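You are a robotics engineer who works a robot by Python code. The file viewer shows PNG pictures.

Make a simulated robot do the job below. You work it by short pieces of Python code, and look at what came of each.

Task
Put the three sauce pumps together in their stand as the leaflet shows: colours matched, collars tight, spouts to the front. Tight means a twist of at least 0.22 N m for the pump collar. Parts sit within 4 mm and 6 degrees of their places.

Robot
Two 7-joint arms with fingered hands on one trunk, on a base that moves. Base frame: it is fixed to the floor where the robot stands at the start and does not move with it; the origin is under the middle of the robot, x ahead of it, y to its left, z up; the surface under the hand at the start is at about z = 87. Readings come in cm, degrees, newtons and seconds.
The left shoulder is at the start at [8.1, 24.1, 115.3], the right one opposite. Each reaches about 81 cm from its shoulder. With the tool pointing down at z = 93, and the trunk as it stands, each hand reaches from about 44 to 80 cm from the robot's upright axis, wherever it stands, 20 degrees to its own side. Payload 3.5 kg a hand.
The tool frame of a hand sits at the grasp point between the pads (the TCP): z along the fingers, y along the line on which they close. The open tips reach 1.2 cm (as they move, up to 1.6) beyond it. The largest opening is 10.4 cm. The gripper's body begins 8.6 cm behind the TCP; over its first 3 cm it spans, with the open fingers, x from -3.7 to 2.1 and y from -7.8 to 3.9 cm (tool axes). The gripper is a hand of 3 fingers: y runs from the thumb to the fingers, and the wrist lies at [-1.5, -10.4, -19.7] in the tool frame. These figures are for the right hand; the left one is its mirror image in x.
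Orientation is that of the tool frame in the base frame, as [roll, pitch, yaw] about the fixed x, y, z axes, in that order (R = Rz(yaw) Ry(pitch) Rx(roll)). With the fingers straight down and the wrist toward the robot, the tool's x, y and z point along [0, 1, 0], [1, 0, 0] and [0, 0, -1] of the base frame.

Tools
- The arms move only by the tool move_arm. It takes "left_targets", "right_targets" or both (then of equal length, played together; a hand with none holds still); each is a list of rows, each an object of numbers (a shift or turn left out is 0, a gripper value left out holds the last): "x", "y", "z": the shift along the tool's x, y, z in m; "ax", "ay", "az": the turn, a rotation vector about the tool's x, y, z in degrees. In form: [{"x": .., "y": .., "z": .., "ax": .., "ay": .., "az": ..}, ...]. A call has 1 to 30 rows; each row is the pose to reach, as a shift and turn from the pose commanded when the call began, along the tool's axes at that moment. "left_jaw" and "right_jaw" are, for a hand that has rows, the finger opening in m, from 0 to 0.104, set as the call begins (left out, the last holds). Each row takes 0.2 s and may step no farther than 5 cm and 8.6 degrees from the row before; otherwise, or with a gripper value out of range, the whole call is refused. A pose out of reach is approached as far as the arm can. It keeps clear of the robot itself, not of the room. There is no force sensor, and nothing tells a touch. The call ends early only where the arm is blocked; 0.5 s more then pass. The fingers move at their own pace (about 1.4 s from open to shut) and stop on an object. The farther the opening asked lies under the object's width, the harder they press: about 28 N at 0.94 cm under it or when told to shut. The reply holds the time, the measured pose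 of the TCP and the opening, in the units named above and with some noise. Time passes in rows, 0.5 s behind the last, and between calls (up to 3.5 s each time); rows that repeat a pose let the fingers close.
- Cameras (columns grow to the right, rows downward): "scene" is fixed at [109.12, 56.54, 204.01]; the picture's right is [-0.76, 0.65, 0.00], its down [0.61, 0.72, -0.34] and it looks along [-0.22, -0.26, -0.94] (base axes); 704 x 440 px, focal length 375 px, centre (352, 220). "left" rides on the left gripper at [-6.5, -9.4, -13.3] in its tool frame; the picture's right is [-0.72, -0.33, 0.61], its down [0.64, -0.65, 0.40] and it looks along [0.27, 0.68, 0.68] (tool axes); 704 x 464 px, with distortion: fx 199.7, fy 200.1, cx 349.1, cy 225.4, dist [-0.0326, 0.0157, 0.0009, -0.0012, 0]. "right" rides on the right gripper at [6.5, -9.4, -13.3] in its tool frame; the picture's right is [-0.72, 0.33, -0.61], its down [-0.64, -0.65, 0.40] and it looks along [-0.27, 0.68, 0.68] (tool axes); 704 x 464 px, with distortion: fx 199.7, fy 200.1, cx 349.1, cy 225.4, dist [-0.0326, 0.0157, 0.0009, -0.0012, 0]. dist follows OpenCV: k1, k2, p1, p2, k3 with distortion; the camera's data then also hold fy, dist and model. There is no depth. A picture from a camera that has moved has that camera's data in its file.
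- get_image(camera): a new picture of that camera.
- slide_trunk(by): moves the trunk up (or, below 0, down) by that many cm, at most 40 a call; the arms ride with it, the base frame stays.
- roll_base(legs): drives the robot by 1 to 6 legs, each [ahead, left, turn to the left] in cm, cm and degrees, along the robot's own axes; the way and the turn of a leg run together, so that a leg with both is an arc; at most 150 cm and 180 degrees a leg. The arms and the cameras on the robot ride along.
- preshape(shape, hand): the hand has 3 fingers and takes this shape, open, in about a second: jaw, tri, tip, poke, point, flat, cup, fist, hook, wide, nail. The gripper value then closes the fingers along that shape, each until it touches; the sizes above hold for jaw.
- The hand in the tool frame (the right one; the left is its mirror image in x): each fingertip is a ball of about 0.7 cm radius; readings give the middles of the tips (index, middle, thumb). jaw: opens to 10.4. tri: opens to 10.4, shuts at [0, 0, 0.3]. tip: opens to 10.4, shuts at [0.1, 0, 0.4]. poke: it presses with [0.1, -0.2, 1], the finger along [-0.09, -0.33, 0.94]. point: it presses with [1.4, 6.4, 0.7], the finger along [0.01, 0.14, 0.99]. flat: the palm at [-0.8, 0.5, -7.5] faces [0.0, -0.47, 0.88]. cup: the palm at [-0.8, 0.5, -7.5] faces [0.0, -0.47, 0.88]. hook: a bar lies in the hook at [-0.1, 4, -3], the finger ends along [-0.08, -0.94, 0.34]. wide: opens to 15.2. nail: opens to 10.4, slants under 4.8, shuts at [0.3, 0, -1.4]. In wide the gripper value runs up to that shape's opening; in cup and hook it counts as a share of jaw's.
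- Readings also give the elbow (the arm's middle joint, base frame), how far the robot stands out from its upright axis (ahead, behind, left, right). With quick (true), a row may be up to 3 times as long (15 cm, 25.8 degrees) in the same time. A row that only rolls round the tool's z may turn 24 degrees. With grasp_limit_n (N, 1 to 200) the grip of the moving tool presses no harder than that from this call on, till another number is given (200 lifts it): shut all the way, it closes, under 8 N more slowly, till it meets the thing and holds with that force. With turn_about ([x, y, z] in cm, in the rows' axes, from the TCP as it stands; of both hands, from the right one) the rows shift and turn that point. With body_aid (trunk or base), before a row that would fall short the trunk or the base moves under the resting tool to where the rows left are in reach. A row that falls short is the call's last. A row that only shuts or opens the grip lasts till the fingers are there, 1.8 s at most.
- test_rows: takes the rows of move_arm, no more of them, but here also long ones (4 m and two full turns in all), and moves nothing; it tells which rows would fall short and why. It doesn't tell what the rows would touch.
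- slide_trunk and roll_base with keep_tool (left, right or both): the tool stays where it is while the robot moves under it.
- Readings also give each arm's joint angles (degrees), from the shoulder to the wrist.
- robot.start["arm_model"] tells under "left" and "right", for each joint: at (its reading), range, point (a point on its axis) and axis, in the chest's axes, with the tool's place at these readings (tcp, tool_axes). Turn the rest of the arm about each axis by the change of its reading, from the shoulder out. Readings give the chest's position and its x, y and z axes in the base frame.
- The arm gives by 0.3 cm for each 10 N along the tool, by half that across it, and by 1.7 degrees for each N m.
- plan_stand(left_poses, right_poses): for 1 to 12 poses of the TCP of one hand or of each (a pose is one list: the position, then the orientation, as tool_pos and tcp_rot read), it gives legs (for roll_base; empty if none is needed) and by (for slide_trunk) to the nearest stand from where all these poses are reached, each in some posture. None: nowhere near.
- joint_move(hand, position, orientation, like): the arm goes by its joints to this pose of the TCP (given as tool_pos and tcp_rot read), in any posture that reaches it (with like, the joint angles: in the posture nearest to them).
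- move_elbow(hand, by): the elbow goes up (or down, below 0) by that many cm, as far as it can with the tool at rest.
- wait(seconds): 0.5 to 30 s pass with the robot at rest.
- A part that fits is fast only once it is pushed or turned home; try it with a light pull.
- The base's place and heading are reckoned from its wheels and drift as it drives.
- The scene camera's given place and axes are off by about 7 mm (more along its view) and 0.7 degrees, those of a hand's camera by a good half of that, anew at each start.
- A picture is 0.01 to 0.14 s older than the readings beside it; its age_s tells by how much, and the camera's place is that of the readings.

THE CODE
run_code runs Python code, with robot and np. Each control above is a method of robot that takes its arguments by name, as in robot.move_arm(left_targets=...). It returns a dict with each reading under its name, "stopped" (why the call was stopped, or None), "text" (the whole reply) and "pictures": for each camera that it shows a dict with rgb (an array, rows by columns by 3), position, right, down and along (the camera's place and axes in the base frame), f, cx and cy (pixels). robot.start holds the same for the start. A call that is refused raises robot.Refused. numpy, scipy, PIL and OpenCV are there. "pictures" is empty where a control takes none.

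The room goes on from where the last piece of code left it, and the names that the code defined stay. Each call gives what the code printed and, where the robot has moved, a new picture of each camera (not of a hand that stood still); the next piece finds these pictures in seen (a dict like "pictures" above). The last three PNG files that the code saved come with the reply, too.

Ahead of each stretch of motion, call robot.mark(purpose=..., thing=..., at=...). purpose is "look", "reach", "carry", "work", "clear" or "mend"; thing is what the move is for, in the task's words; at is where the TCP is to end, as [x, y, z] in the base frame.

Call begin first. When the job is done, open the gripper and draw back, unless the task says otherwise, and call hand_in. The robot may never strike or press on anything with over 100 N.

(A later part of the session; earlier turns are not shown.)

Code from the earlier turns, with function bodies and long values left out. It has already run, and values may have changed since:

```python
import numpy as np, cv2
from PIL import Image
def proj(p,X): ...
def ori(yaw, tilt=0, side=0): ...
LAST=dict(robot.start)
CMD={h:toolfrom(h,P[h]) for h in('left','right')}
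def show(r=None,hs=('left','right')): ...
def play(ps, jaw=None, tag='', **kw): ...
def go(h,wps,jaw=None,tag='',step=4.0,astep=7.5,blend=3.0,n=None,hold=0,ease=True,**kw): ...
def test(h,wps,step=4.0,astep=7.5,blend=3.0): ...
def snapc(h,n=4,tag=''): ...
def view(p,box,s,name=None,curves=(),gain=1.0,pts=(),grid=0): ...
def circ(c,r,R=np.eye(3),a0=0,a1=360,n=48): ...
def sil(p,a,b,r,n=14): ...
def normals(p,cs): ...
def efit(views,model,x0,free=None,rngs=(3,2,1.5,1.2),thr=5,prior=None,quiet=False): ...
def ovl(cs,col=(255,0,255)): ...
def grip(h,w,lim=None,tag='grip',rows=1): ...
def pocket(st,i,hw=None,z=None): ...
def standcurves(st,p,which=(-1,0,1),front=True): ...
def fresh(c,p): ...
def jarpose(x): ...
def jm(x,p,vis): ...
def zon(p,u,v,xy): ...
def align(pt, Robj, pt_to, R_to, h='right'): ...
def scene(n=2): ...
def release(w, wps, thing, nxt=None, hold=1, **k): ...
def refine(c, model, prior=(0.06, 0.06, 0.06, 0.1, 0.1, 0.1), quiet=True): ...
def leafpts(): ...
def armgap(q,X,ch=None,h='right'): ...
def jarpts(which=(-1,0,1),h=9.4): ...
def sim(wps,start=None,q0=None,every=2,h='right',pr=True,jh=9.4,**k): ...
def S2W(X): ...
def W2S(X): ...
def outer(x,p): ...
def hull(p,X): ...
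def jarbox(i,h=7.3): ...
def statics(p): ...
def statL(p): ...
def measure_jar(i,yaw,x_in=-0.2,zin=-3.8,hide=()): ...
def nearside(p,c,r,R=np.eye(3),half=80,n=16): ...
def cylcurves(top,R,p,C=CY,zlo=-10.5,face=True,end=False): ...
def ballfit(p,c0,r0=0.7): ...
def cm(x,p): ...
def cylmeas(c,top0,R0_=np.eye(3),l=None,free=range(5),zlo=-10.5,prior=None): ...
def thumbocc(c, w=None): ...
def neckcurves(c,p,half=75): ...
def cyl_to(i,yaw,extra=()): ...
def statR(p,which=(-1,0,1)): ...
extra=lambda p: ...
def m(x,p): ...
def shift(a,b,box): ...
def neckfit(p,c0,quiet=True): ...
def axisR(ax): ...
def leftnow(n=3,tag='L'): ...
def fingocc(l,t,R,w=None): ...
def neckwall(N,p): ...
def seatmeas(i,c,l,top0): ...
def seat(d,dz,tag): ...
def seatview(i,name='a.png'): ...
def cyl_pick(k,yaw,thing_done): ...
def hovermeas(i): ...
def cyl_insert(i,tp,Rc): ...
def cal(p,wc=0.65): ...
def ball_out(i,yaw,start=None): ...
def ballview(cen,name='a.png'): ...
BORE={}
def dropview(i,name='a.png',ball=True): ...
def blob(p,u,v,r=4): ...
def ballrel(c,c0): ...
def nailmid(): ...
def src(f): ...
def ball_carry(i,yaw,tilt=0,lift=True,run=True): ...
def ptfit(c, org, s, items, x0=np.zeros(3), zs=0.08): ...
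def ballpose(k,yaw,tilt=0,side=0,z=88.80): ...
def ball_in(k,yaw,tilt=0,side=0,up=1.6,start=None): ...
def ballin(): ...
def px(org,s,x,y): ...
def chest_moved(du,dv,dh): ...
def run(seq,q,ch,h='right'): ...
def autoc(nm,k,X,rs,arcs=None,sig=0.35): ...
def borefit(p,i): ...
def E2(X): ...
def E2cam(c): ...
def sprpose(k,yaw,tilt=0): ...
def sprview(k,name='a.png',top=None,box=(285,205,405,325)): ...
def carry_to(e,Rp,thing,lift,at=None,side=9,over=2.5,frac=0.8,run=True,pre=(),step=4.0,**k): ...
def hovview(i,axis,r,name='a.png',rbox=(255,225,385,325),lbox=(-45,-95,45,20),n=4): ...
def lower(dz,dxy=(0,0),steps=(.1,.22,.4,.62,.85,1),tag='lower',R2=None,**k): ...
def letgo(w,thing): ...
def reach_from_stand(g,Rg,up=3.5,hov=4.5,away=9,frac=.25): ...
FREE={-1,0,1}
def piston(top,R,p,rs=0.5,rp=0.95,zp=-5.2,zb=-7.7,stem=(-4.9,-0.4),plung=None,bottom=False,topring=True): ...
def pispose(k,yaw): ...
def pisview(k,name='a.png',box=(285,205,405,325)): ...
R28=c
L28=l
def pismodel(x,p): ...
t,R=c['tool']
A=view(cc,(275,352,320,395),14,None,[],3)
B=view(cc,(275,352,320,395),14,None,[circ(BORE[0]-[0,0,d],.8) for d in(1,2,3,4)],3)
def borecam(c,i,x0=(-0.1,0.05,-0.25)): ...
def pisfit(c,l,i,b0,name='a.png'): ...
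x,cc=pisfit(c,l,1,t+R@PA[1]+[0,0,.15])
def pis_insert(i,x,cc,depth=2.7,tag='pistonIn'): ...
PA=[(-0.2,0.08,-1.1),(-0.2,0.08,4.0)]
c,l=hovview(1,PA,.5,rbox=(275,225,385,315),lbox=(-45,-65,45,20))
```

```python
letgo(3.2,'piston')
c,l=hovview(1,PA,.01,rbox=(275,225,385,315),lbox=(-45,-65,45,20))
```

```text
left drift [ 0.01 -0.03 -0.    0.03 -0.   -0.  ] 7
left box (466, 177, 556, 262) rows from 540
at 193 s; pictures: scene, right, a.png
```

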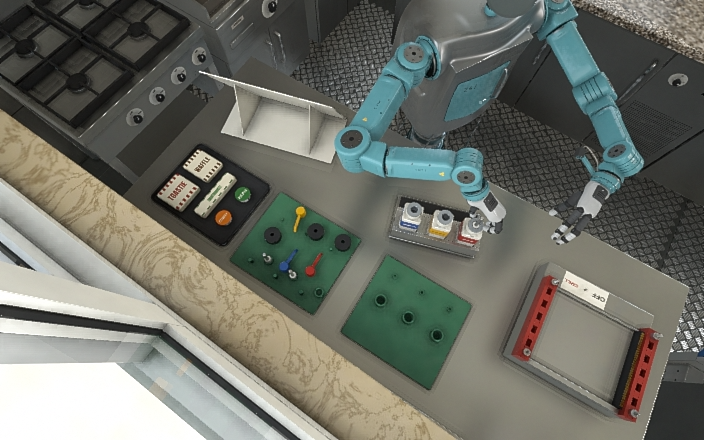

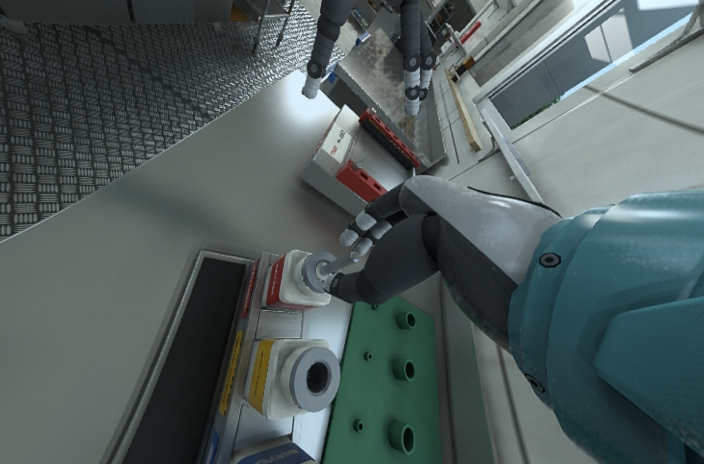

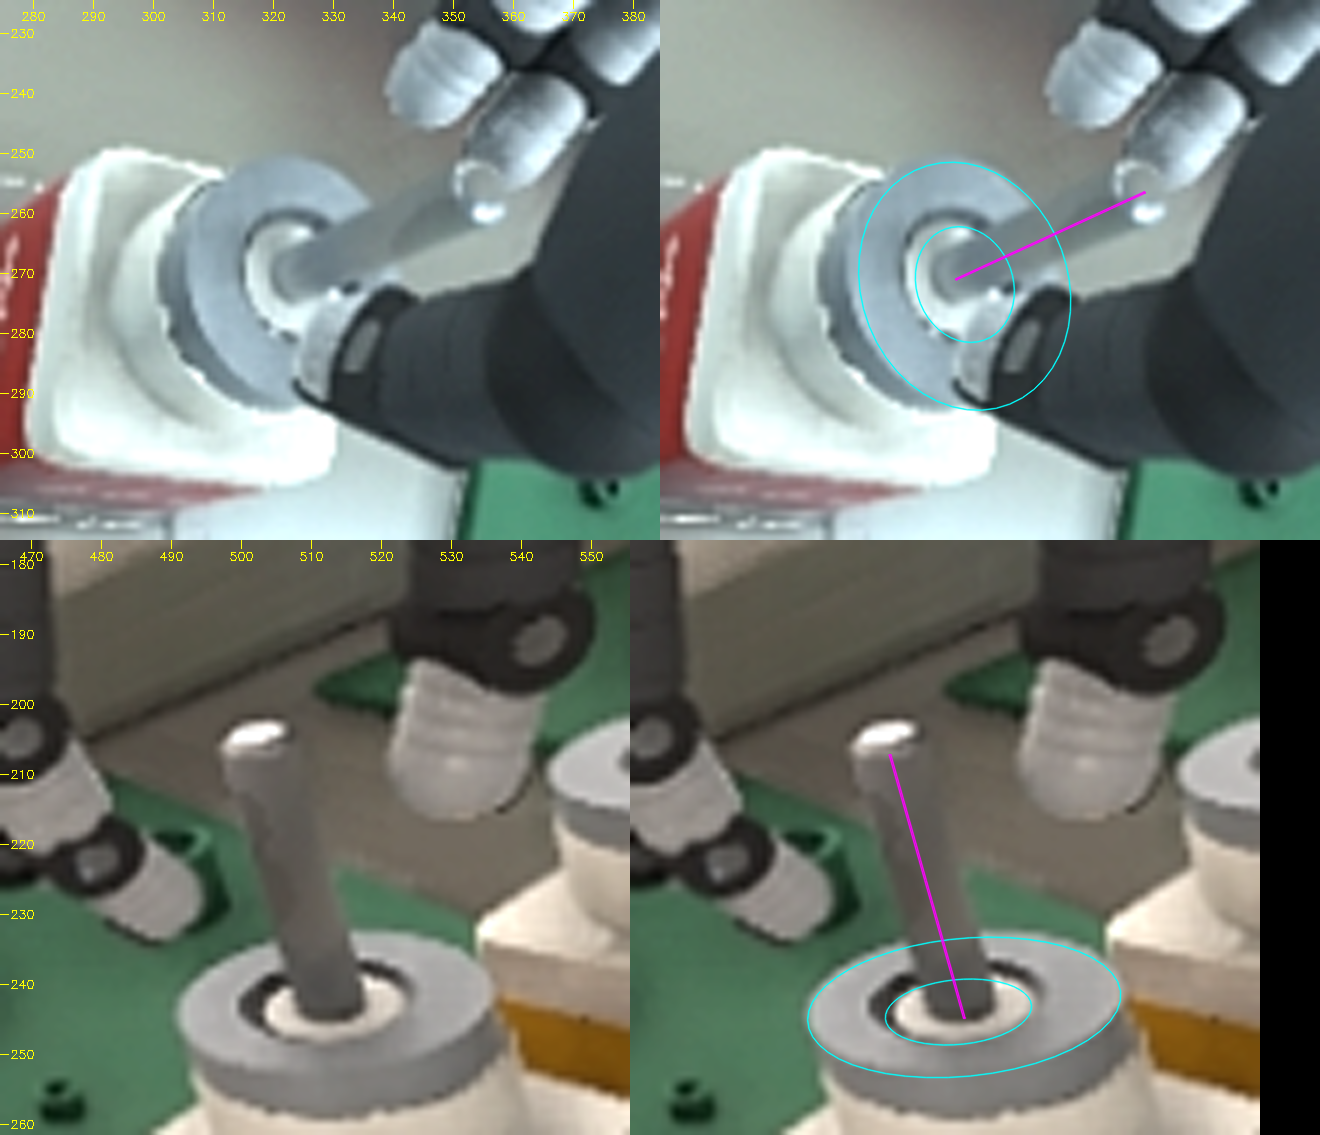

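```python
STEM={}
def stemtop(c,l,i):
    cc=borecam(c,i)
    x=efit([cc,l],lambda x,p:sil(p,BORE[i]+[x[3],x[4],.6],x[:3]-[0,0,.35],.5,16)+[circ(x[:3],.36,n=20)],np.r_[BORE[i]+[0,0,5.15],0,0],rngs=(2.5,1.5,1.2),prior=(.3,.3,.4,.06,.06))
    STEM[i]=x[:3];print('stem top-bore',x[:3]-BORE[i]);return cc
cc=stemtop(c,l,1)
g,Rg=pispose('p2',34);w=reach_from_stand(g,Rg,up=5);sim(w,blend=2.2,jh=15.4,pr=False)
if test('right',w):
    robot.mark(purpose='reach',thing='piston',at=g.tolist())
    go('right',w,tag='toP2',blend=2.2,hold=1);show(hs=['right']);c,top=pisview('p2')
```

```text
fit [-0.32, -0.02, -0.01] n 83 mad 0.16 sd [0.03, 0.01, 0.04]
fit [58.16, 52.56, 109.21, 0.03, -0.09] n 72 mad 0.15 sd [0.03, 0.02, 0.02, 0.04, 0.03]
stem top-bore [ 0.01 -0.11  5.19]
rows 18 max err 0.01 min leaf 3.7 min jars 12.2 min margin 29.0 q end [ 79.  94. -91.  60.  91. -39.  16.]
18 every row is in reach
t 197.4 stopped: None
  right [106.5, 27.7, 94.62] [-179.9, -0.2, 123.8] w 3.12 q [75.2, 93.4, -88.3, 59.0, 92.4, -37.6, 15.0] elbow [76.96, 4.01, 121.52] | cmd [106.37  27.85  94.67]
fit [106.6, 27.72] n 110 mad 0.09 sd [0.02, 0.01]
top in tool [-0.18  0.14 -1.19]
at 197 s; pictures: scene, right, a.png
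```

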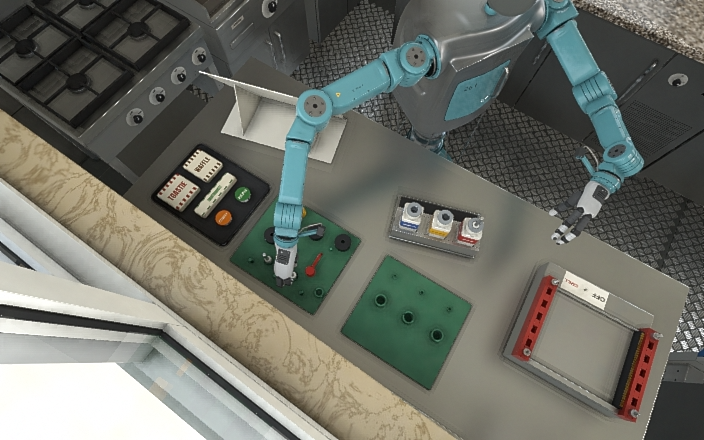

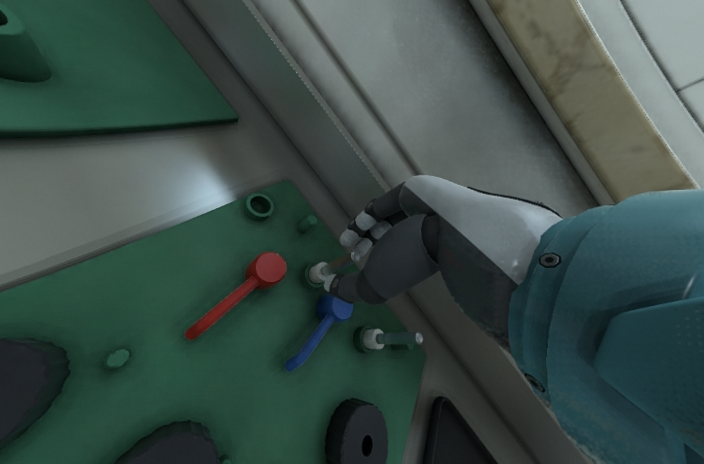

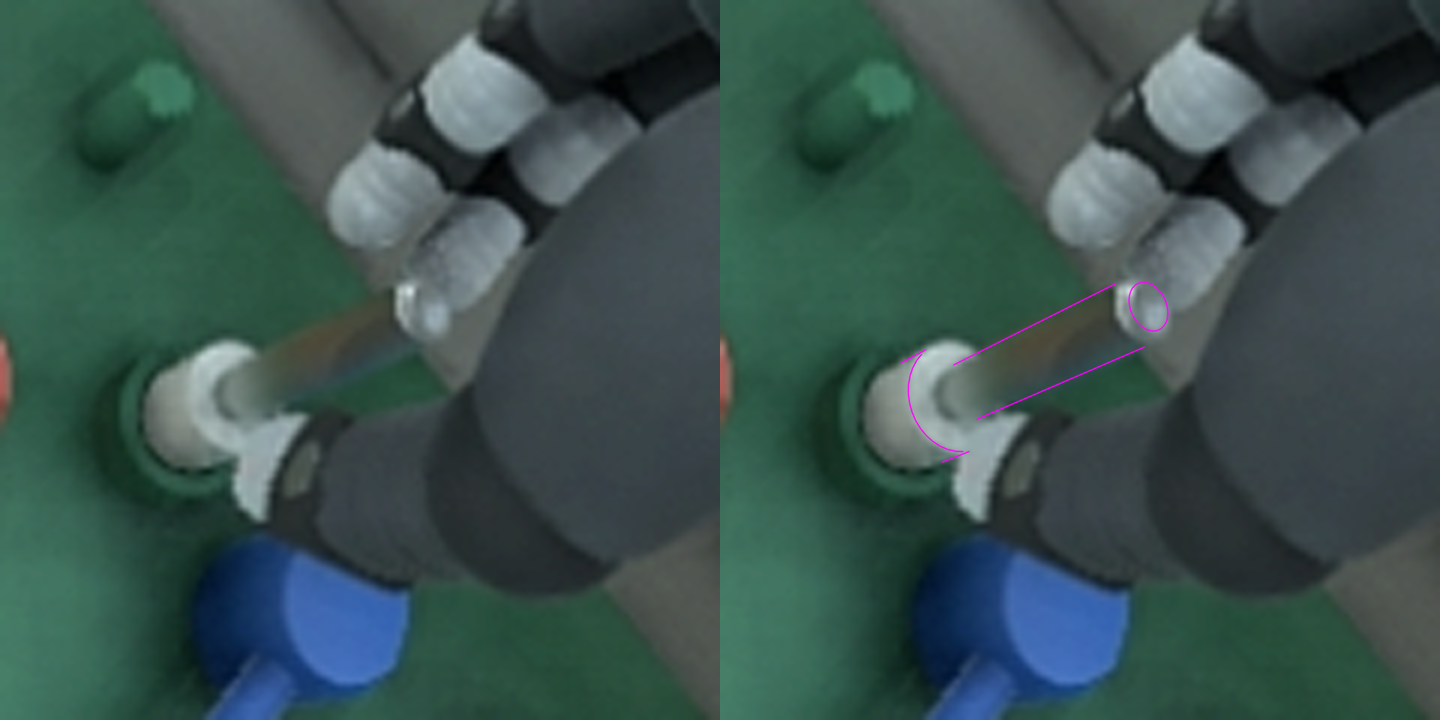

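```python
R29=c
def pismodel(x,p):
    b=x[:3];R=axisR([x[3]/57.3,x[4]/57.3,1]);ax=R[:,2];P=lambda z:b+ax*z
    ring=lambda z:nearside(p,P(z),.97,R,65)
    # polarity of the seal's two edges from the picture direction of the axis
    uv,N=normals(p,[ring(1.0)]);up=proj(p,P(2.0))[0]-proj(p,P(1.0))[0];s=1 if (N@up).mean()>0 else -1
    cs=sil(p,P(1.3),P(2.5),.95,8)+sil(p,P(.3),P(.65),.95,3)+[(ring(x[5]+.1),s),(ring(x[5]-.1),-s),(nearside(p,P(0.05),.9,R,55),s)]
    if p['hand']=='left': cs+=sil(p,P(3.1),P(4.4),.5,8)
    else:
        a=np.degrees(np.arctan2(*(p['position']-b)[1::-1]));cs+=[circ(P(2.72),.95,R,a-140,a-95,8),(nearside(p,P(2.72),.5,R,70,10),-s)]
    return cs
FREE={-1,0,1};x,cc=pisfit(R28,L28,1,R28['tool'][0]+R28['tool'][1]@[-.2,0,6.55]+[0,0,.15],'b.png')
grip('right',0,7);print(LAST['right_grip_width'],LAST['right_fingertips'])
FREE={-1,0}
PA=[(-0.15,0.0,4.05),(-0.15,0.0,6.7)]
if LAST['right_fingertips'][2][1]<-0.9:
    Rp=ori(95);e=BORE[0]+[-0.18,0.05,0.75]-Rp@PA[1]
    if carry_to(e,Rp,'piston',11,at=BORE[0]+[0,0,4],pre=(0.8,)):
        c=cal(snapc('right',4,'hov'));l=leftnow(4);t,R=c['tool'];x,cc=pisfit(c,l,0,t+R@PA[1]+[0.15,0,.25])
```

```text
fit [-0.19, 0.03, -0.31] n 85 mad 0.16 sd [0.03, 0.02, 0.05]
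fit [58.14, 52.59, 105.02, 2.4, 2.05, 1.0] n 164 mad 0.33 sd [0.04, 0.03, 0.03, 1.32, 0.86, 0.04]
bottom-bore [-0.01 -0.07  1.  ] lean from grip [1.1  1.31] in tool [-0.07 -0.03  6.87]
0.0 [[0.58, 0.38, 0.44], [-1.06, 0.84, 0.41], [-0.01, -0.88, 0.31]]
at 199 s; pictures: scene, right, b.png
```

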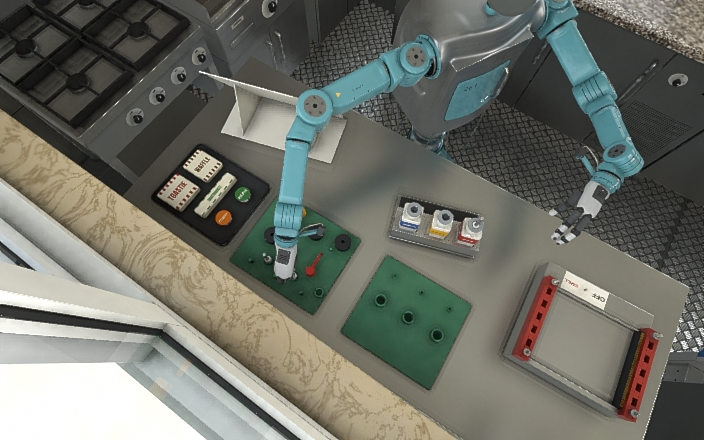

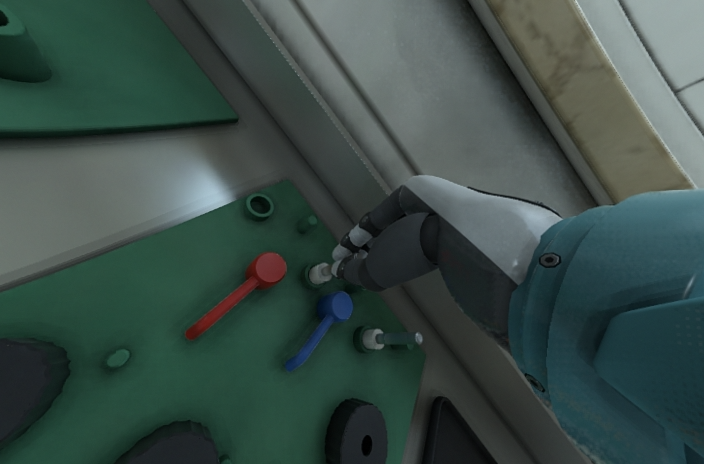

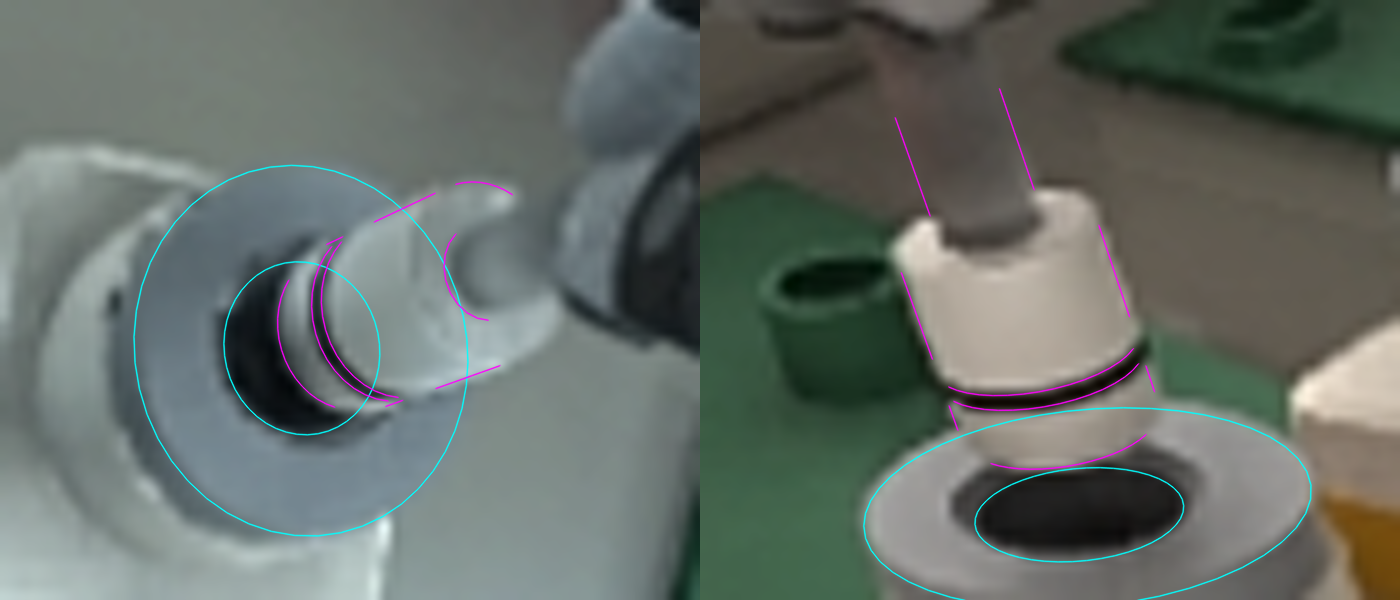

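```python
c,top=pisview('p2')
```

```text
fit [106.64, 27.62] n 98 mad 0.07 sd [0.02, 0.01]
top in tool [-0.29  0.12 -1.18]
at 199 s; pictures: a.png
```

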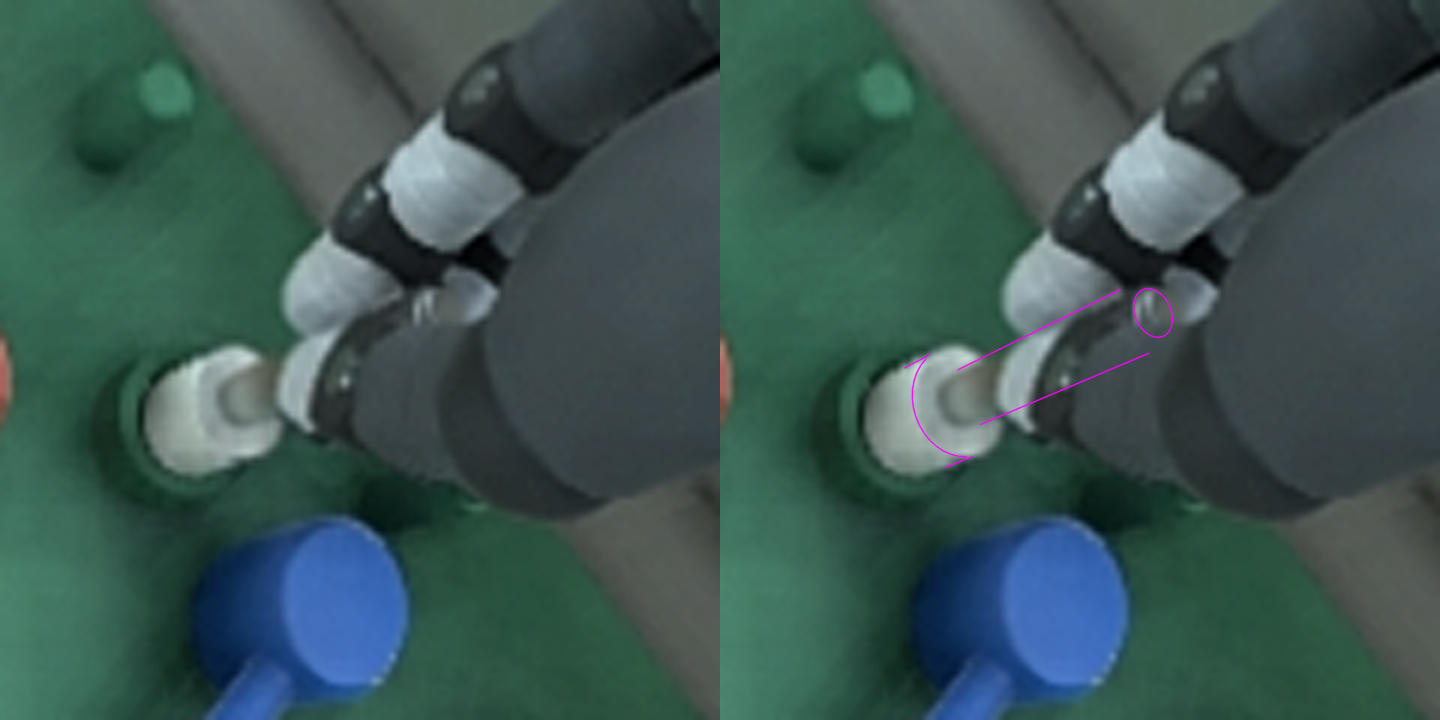

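```python
Rp=ori(95);e=BORE[0]+[-0.18,0.05,0.75]-Rp@PA[1]
if carry_to(e,Rp,'piston',11,at=BORE[0]+[0,0,4],pre=(0.8,)):
    c=cal(snapc('right',4,'hov'));l=leftnow(4);t,R=c['tool'];x,cc=pisfit(c,l,0,t+R@PA[1]+[0.15,0,.25])
```

```text
rows 17 max err 0.0 min leaf 3.9 min jars 21.3 min margin 23.0 q end [ 90.  79. -62. 121.  83. -75.  28.]
18 every row is in reach
t 203.5 stopped: None
  right [62.98, 45.24, 111.48] [179.8, 0.0, -175.0] w 0.0 q [89.0, 79.5, -62.9, 122.0, 82.5, -74.3, 27.7] elbow [77.42, 11.33, 122.93] | cmd [ 62.99  45.39 111.47]
[[0.59, 0.21, 0.29], [-1.06, 0.84, 0.41], [0.06, -0.82, 0.26]]
  left drift [ 0.01 -0.02 -0.01  0.   -0.   -0.01] 9
fit [-0.18, 0.07, -0.03] n 87 mad 0.19 sd [0.04, 0.02, 0.07]
fit [63.17, 45.48, 104.89, 2.98, 1.03, 1.03] n 177 mad 0.27 sd [0.04, 0.02, 0.02, 1.06, 0.56, 0.03]
bottom-bore [-0.15  0.12  0.87] lean from grip [ 1.84 -0.82] in tool [-0.03  0.2   6.61]
at 204 s; pictures: scene, right, a.png
```

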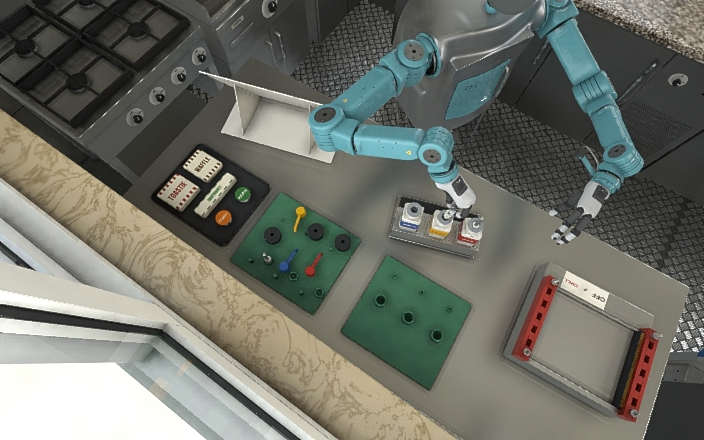

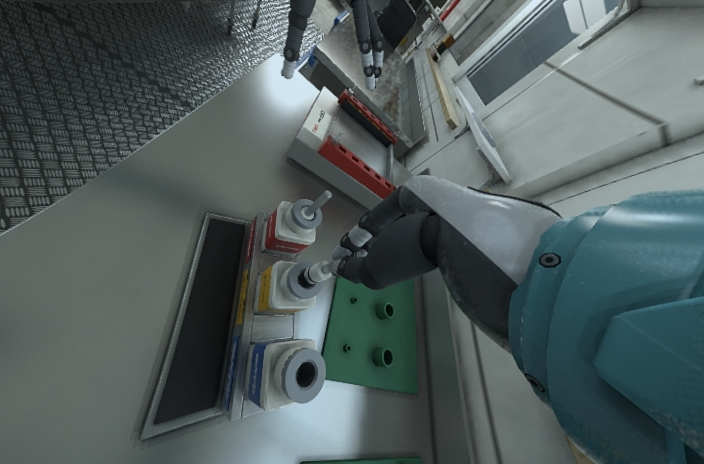

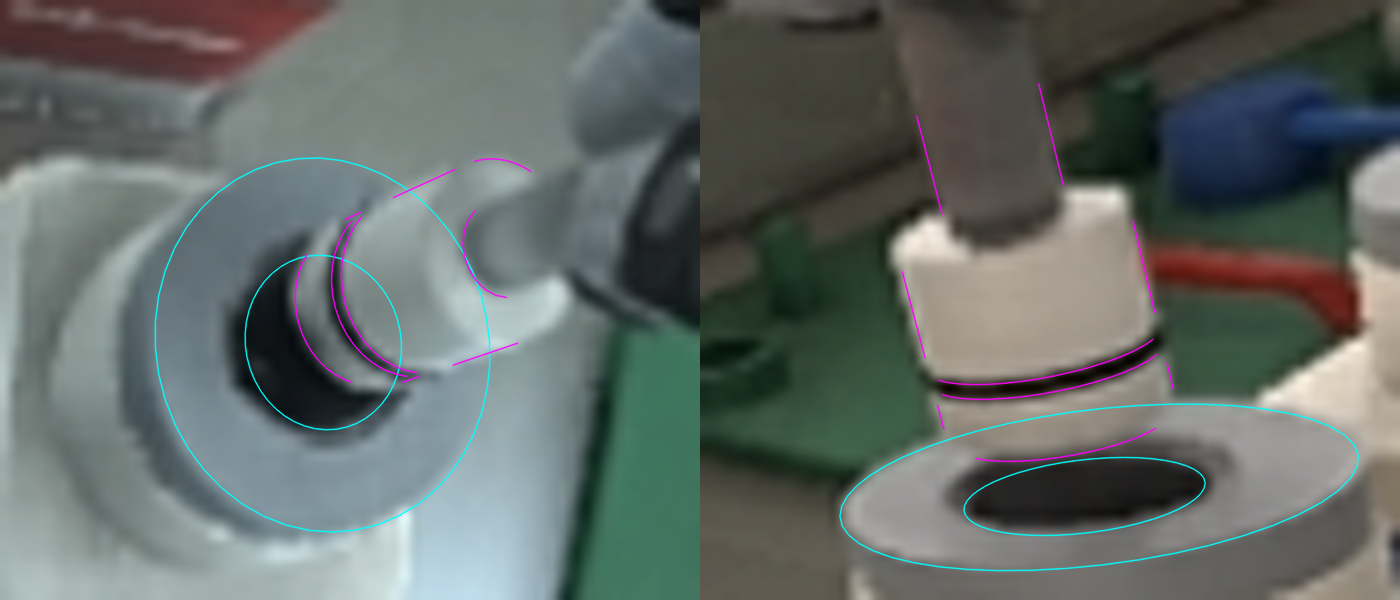

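```python
x[0]+=0.03
pis_insert(0,x,cc,depth=2.75);print(LAST['right_fingertips'])
PB=[(-0.2,0.08,-1.1),(-0.2,0.08,4.0)]
c,l=hovview(0,PB,.5,rbox=(275,225,385,315),lbox=(-45,-65,45,20))
```

```text
[[0.59, 0.21, 0.29], [-1.06, 0.84, 0.41], [0.06, -0.82, 0.26]]
  left drift [ 0.02 -0.03  0.    0.02  0.01 -0.  ] 9
left box (522, 142, 612, 227) rows from 540
at 205 s; pictures: scene, right, a.png
```

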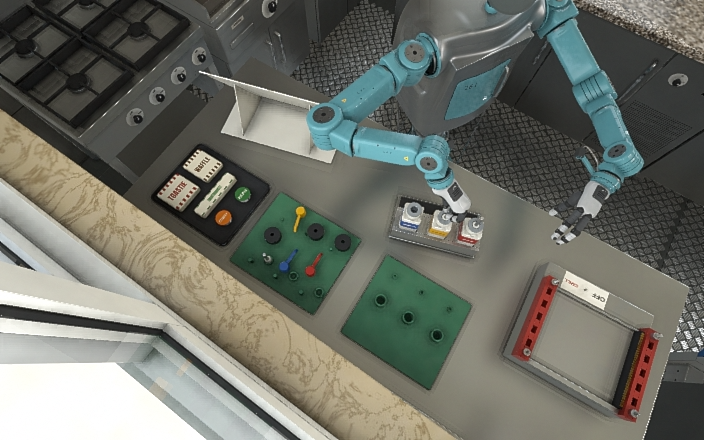

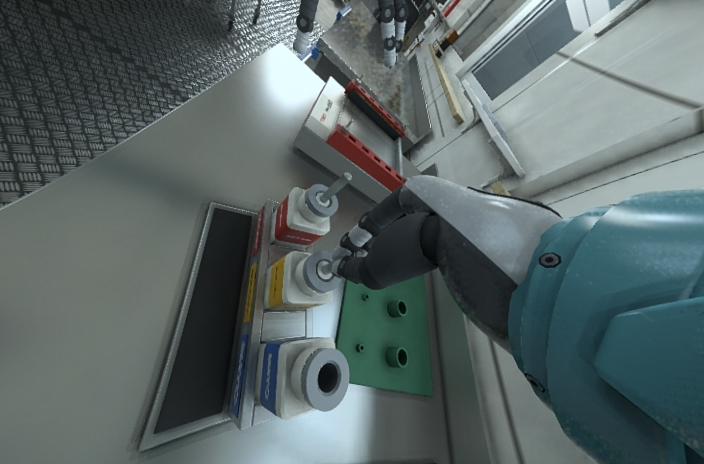

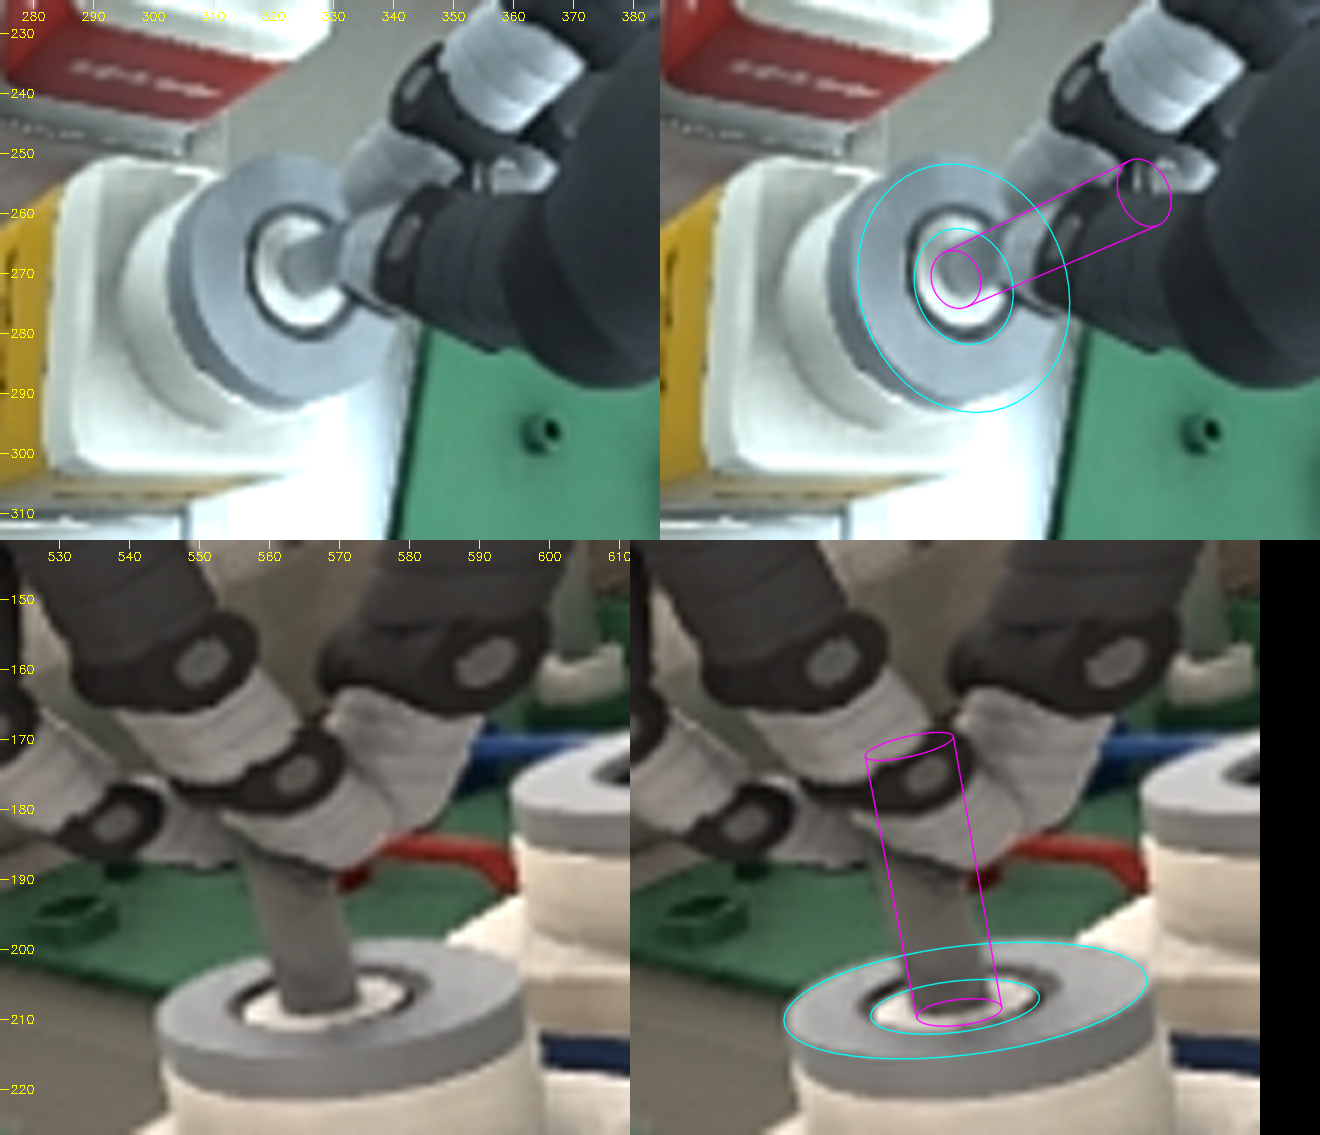

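```python
letgo(3.2,'piston')
c,l=hovview(0,PB,.01,name='b.png',rbox=(275,225,385,315),lbox=(-45,-65,45,20));cc=stemtop(c,l,0)
g,Rg=pispose('p3',25);w=reach_from_stand(g,Rg,up=5);sim(w,blend=2.2,jh=15.4,pr=False)
if abs(STEM[0][2]-109.2)<0.4 and test('right',w):
    robot.mark(purpose='reach',thing='piston',at=g.tolist())
    go('right',w,tag='toP3',blend=2.2,hold=1);show(hs=['right']);c,top=pisview('p3');R30=c
```

```text
left drift [ 0.01 -0.03 -0.    0.02  0.   -0.  ] 9
left box (522, 142, 612, 227) rows from 540
fit [-0.1, 0.17, -0.04] n 75 mad 0.1 sd [0.04, 0.01, 0.05]
fit [63.28, 45.28, 109.21, -0.03, -0.03] n 95 mad 0.17 sd [0.02, 0.02, 0.02, 0.04, 0.03]
stem top-bore [-0.04 -0.07  5.19]
rows 18 max err 0.02 min leaf 4.0 min jars 15.1 min margin 21.0 q end [  83.   99. -100.   55.   98.  -36.   13.]
18 every row is in reach
t 210.9 stopped: None
  right [109.51, 18.57, 94.72] [-179.8, 0.1, 115.2] w 3.25 q [86.3, 99.6, -101.7, 55.0, 97.2, -36.8, 11.5] elbow [76.21, 0.86, 121.8] | cmd [109.41  18.88  94.68]
fit [109.69, 18.79] n 110 mad 0.16 sd [0.02, 0.01]
top in tool [-0.09  0.27 -1.13]
at 211 s; pictures: scene, right, b.png, a.png
```

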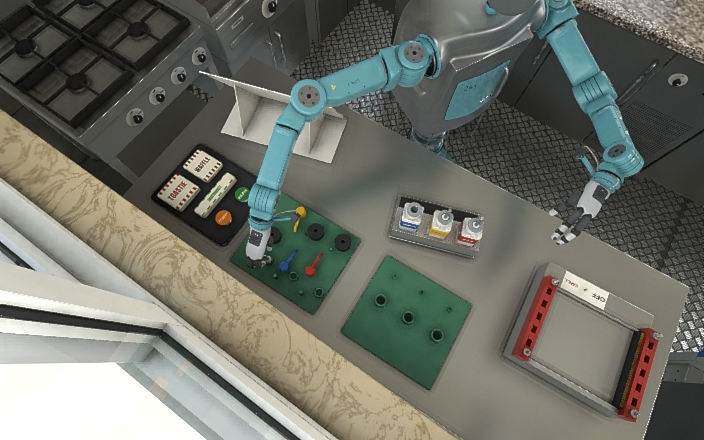

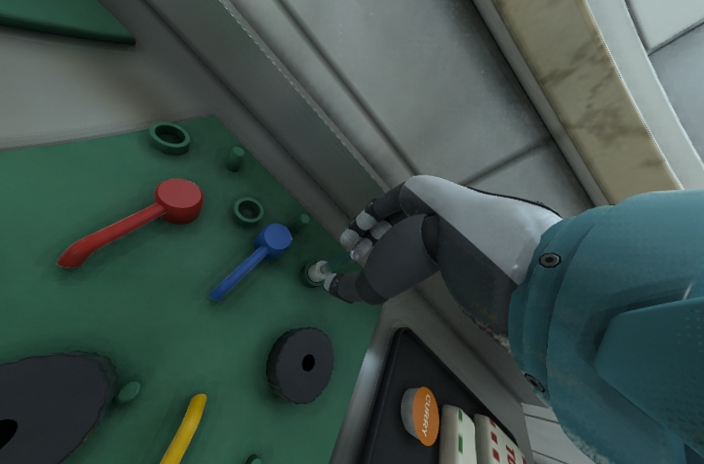

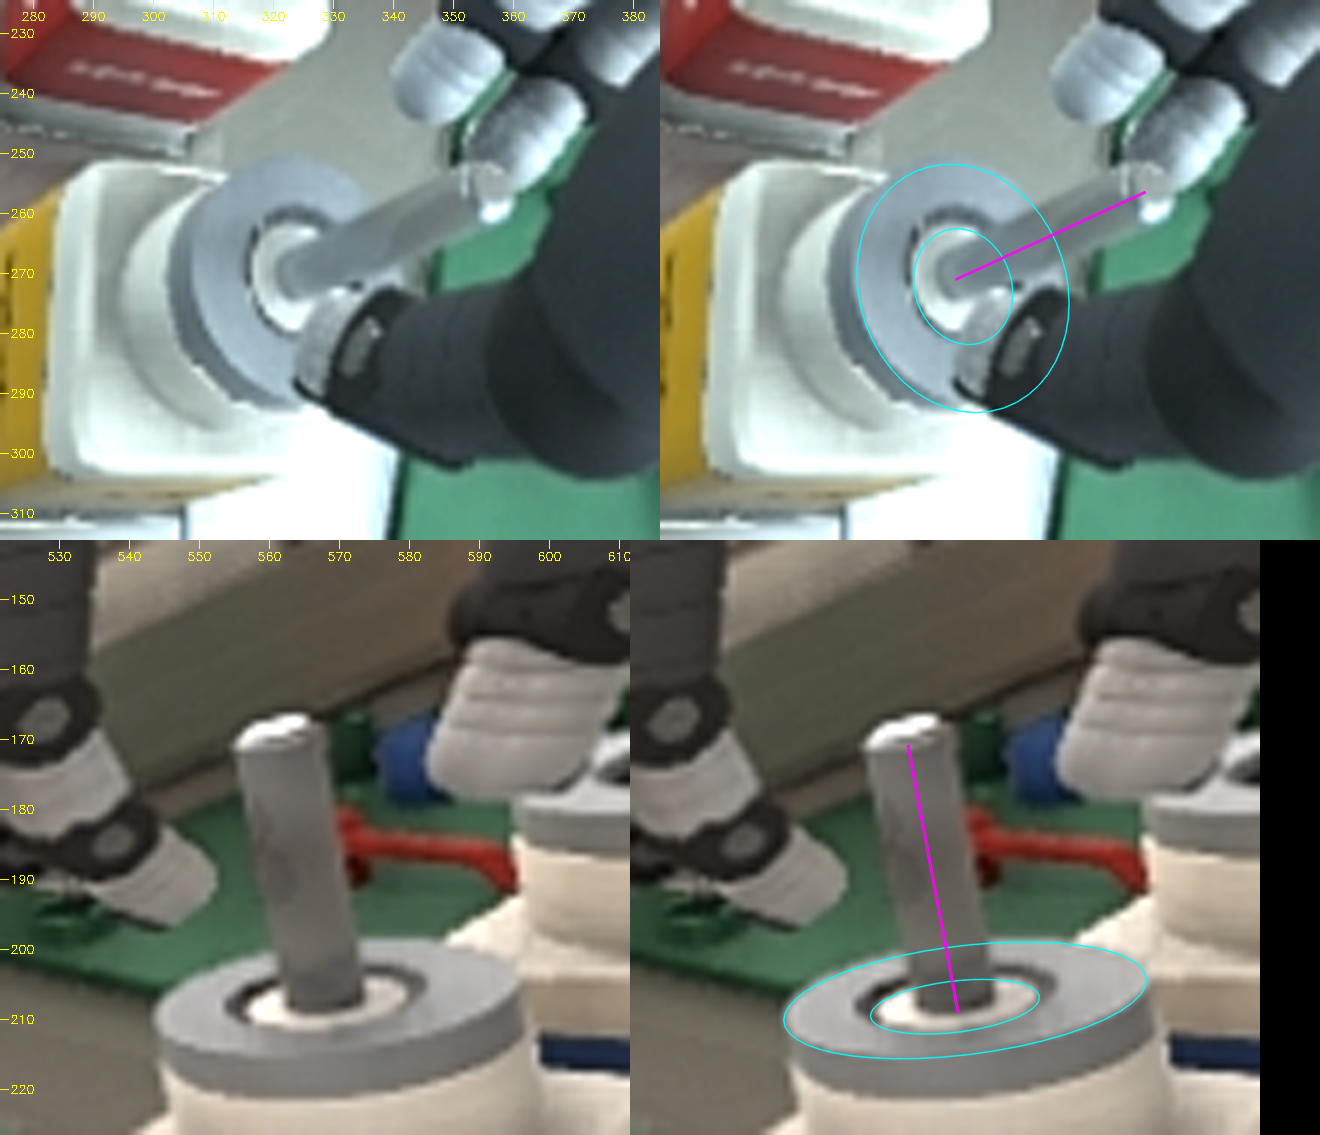

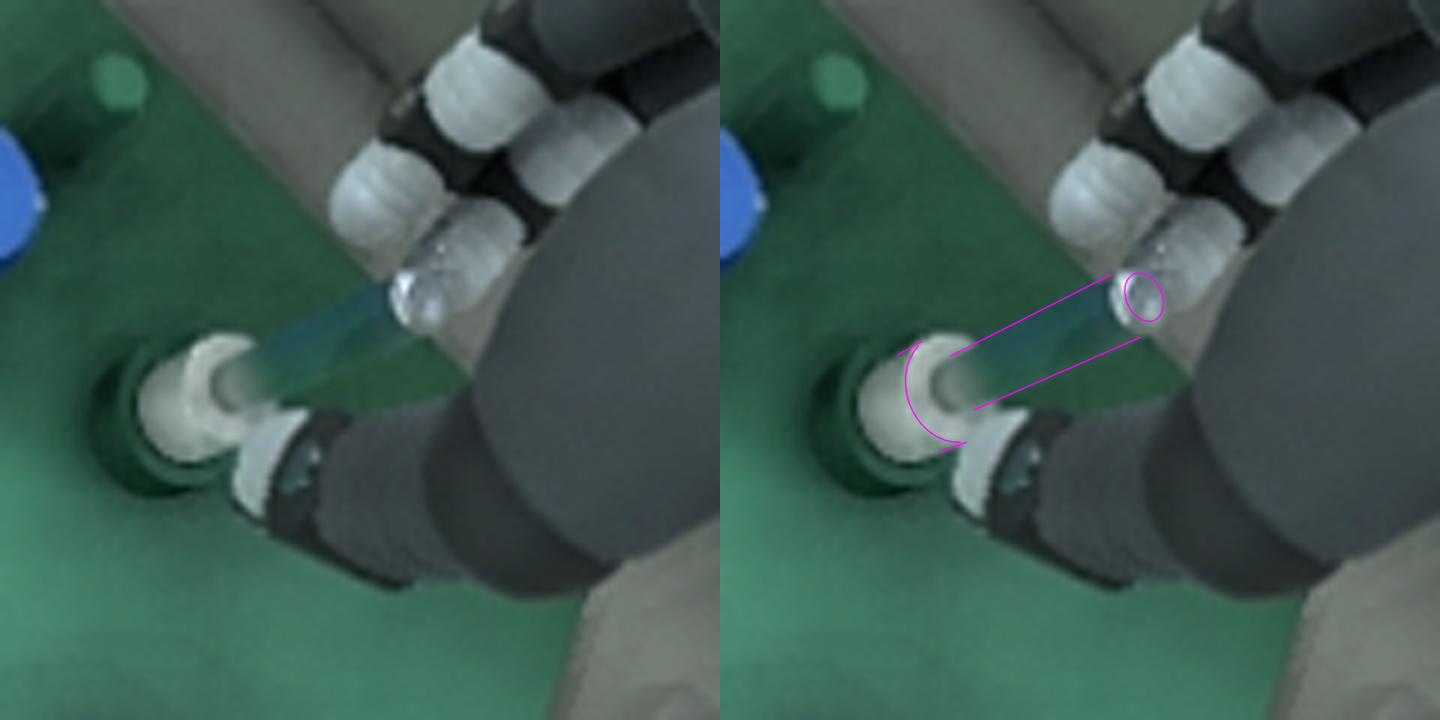

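```python
grip('right',0,7);print(LAST['right_grip_width'],LAST['right_fingertips'])
c,top=pisview('p3','b.png')
FREE={-1}
PA=[(-0.1,0.1,4.05),(-0.1,0.1,6.7)]
if LAST['right_fingertips'][1][1]>0.6:
    Rp=ori(90);e=BORE[-1]+[-0.12,0.1,0.8]-Rp@PA[1]
    if carry_to(e,Rp,'piston',11,at=BORE[-1]+[0,0,4],pre=(0.8,)):
        c=cal(snapc('right',4,'hov'));l=leftnow(4);t,R=c['tool'];x,cc=pisfit(c,l,-1,t+R@PA[1]+[0.15,-0.1,.2])
```

```text
0.27 [[0.6, 0.7, 0.44], [-1.04, 0.62, 0.4], [0.03, -0.85, 0.32]]
fit [109.72, 18.69] n 122 mad 0.16 sd [0.02, 0.01]
top in tool [-0.19  0.25 -1.12]
rows 16 max err 0.01 min leaf 3.4 min jars 23.5 min margin 16.0 q end [ 92.  98. -65. 128.  90. -70.  21.]
18 every row is in reach
t 216.8 stopped: None
  right [68.21, 37.66, 111.44] [179.6, -0.1, -179.9] w 0.36 q [88.7, 99.3, -62.1, 128.2, 90.9, -69.5, 20.8] elbow [76.69, 1.17, 123.24] | cmd [ 68.32  37.91 111.5 ]
[[0.6, 0.7, 0.44], [-1.08, 0.67, 0.34], [0.04, -0.81, 0.21]]
  left drift [ 0.02 -0.03  0.    0.03  0.02  0.  ] 9
fit [-0.03, 0.16, -0.14] n 40 mad 0.21 sd [0.1, 0.12, 0.29]
fit [68.53, 37.75, 104.73, 1.13, 2.15, 1.02] n 167 mad 0.28 sd [0.03, 0.02, 0.02, 0.93, 0.58, 0.04]
bottom-bore [-0.01 -0.16  0.73] lean from grip [0.01 0.21] in tool [-0.22  0.06  6.86]
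at 217 s; pictures: scene, right, b.png, a.png
```

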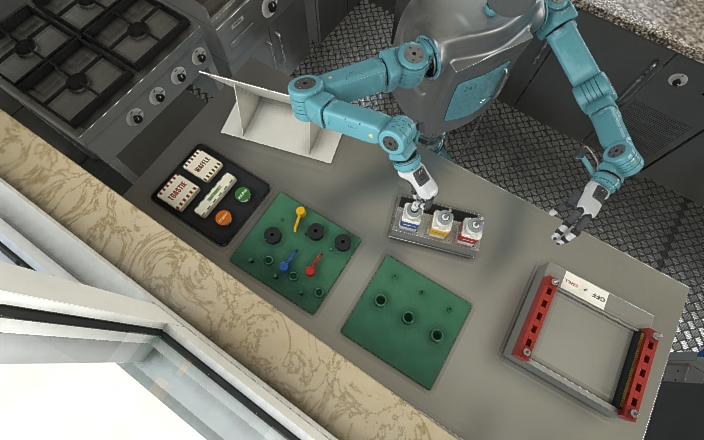

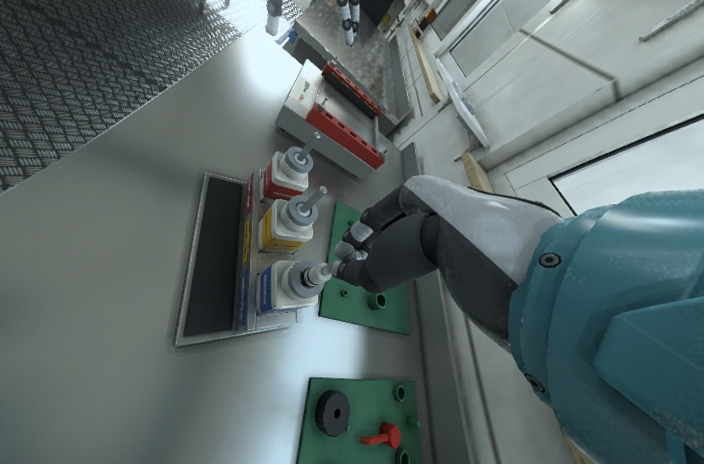

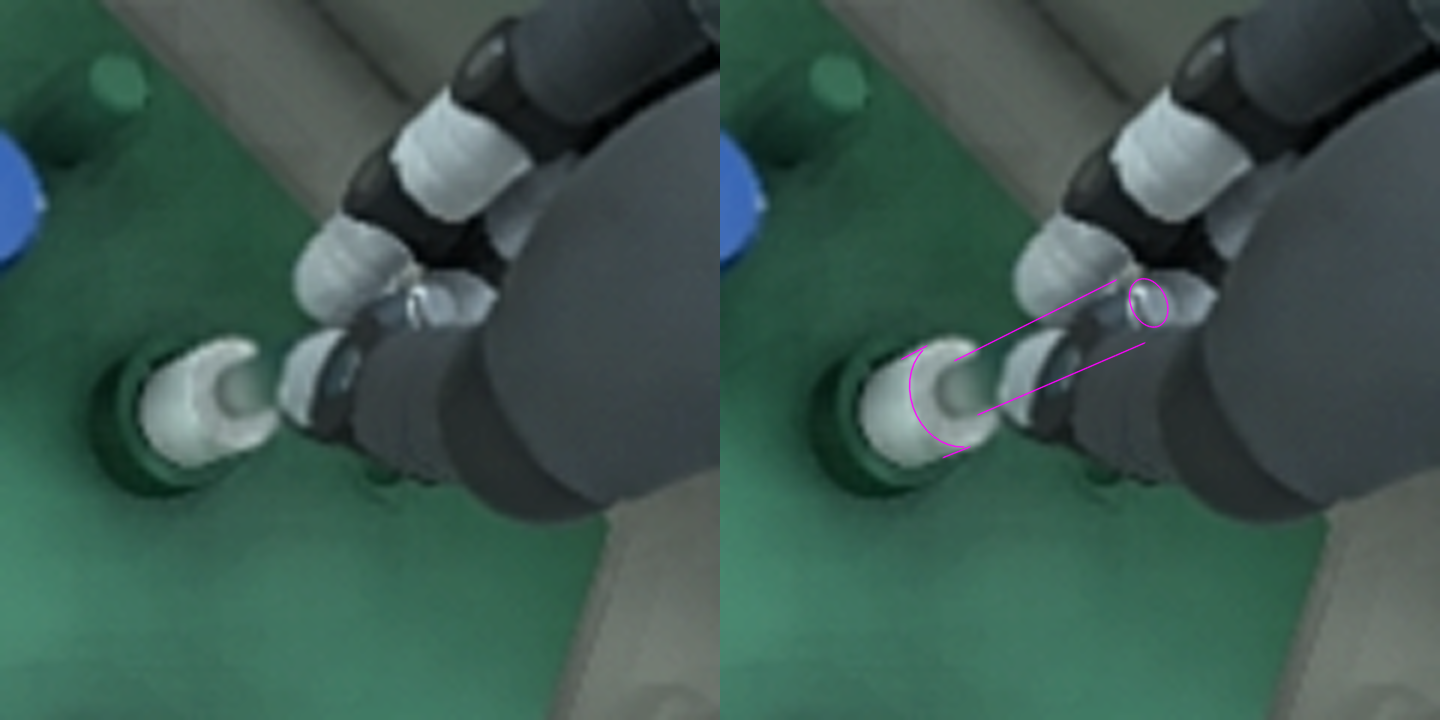

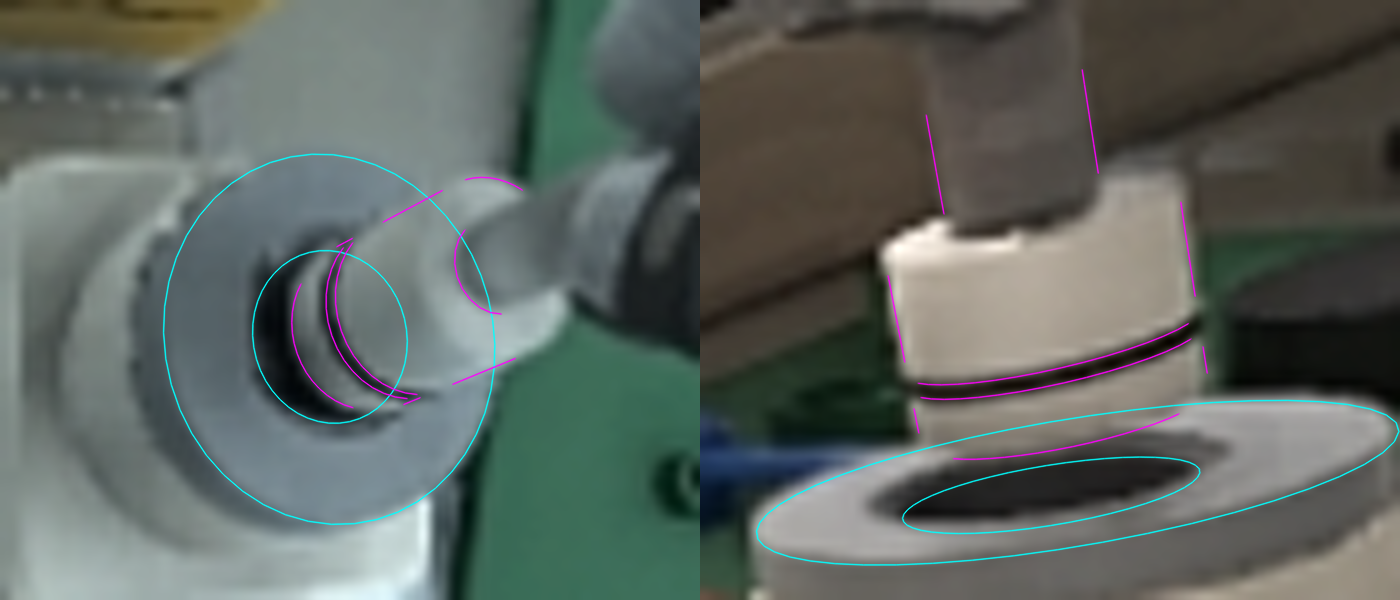

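```python
x[1]-=0.02
pis_insert(-1,x,cc,depth=2.7);print(LAST['right_fingertips'])
c,l=hovview(-1,PB,.5,rbox=(275,225,385,315),lbox=(-50,-70,50,20))
```

```text
[[0.6, 0.7, 0.44], [-1.08, 0.67, 0.34], [0.04, -0.81, 0.21]]
  left drift [ 0.02 -0.03 -0.    0.03  0.01 -0.  ] 9
left box (573, 103, 673, 193) rows from 540
at 219 s; pictures: scene, right, a.png
```

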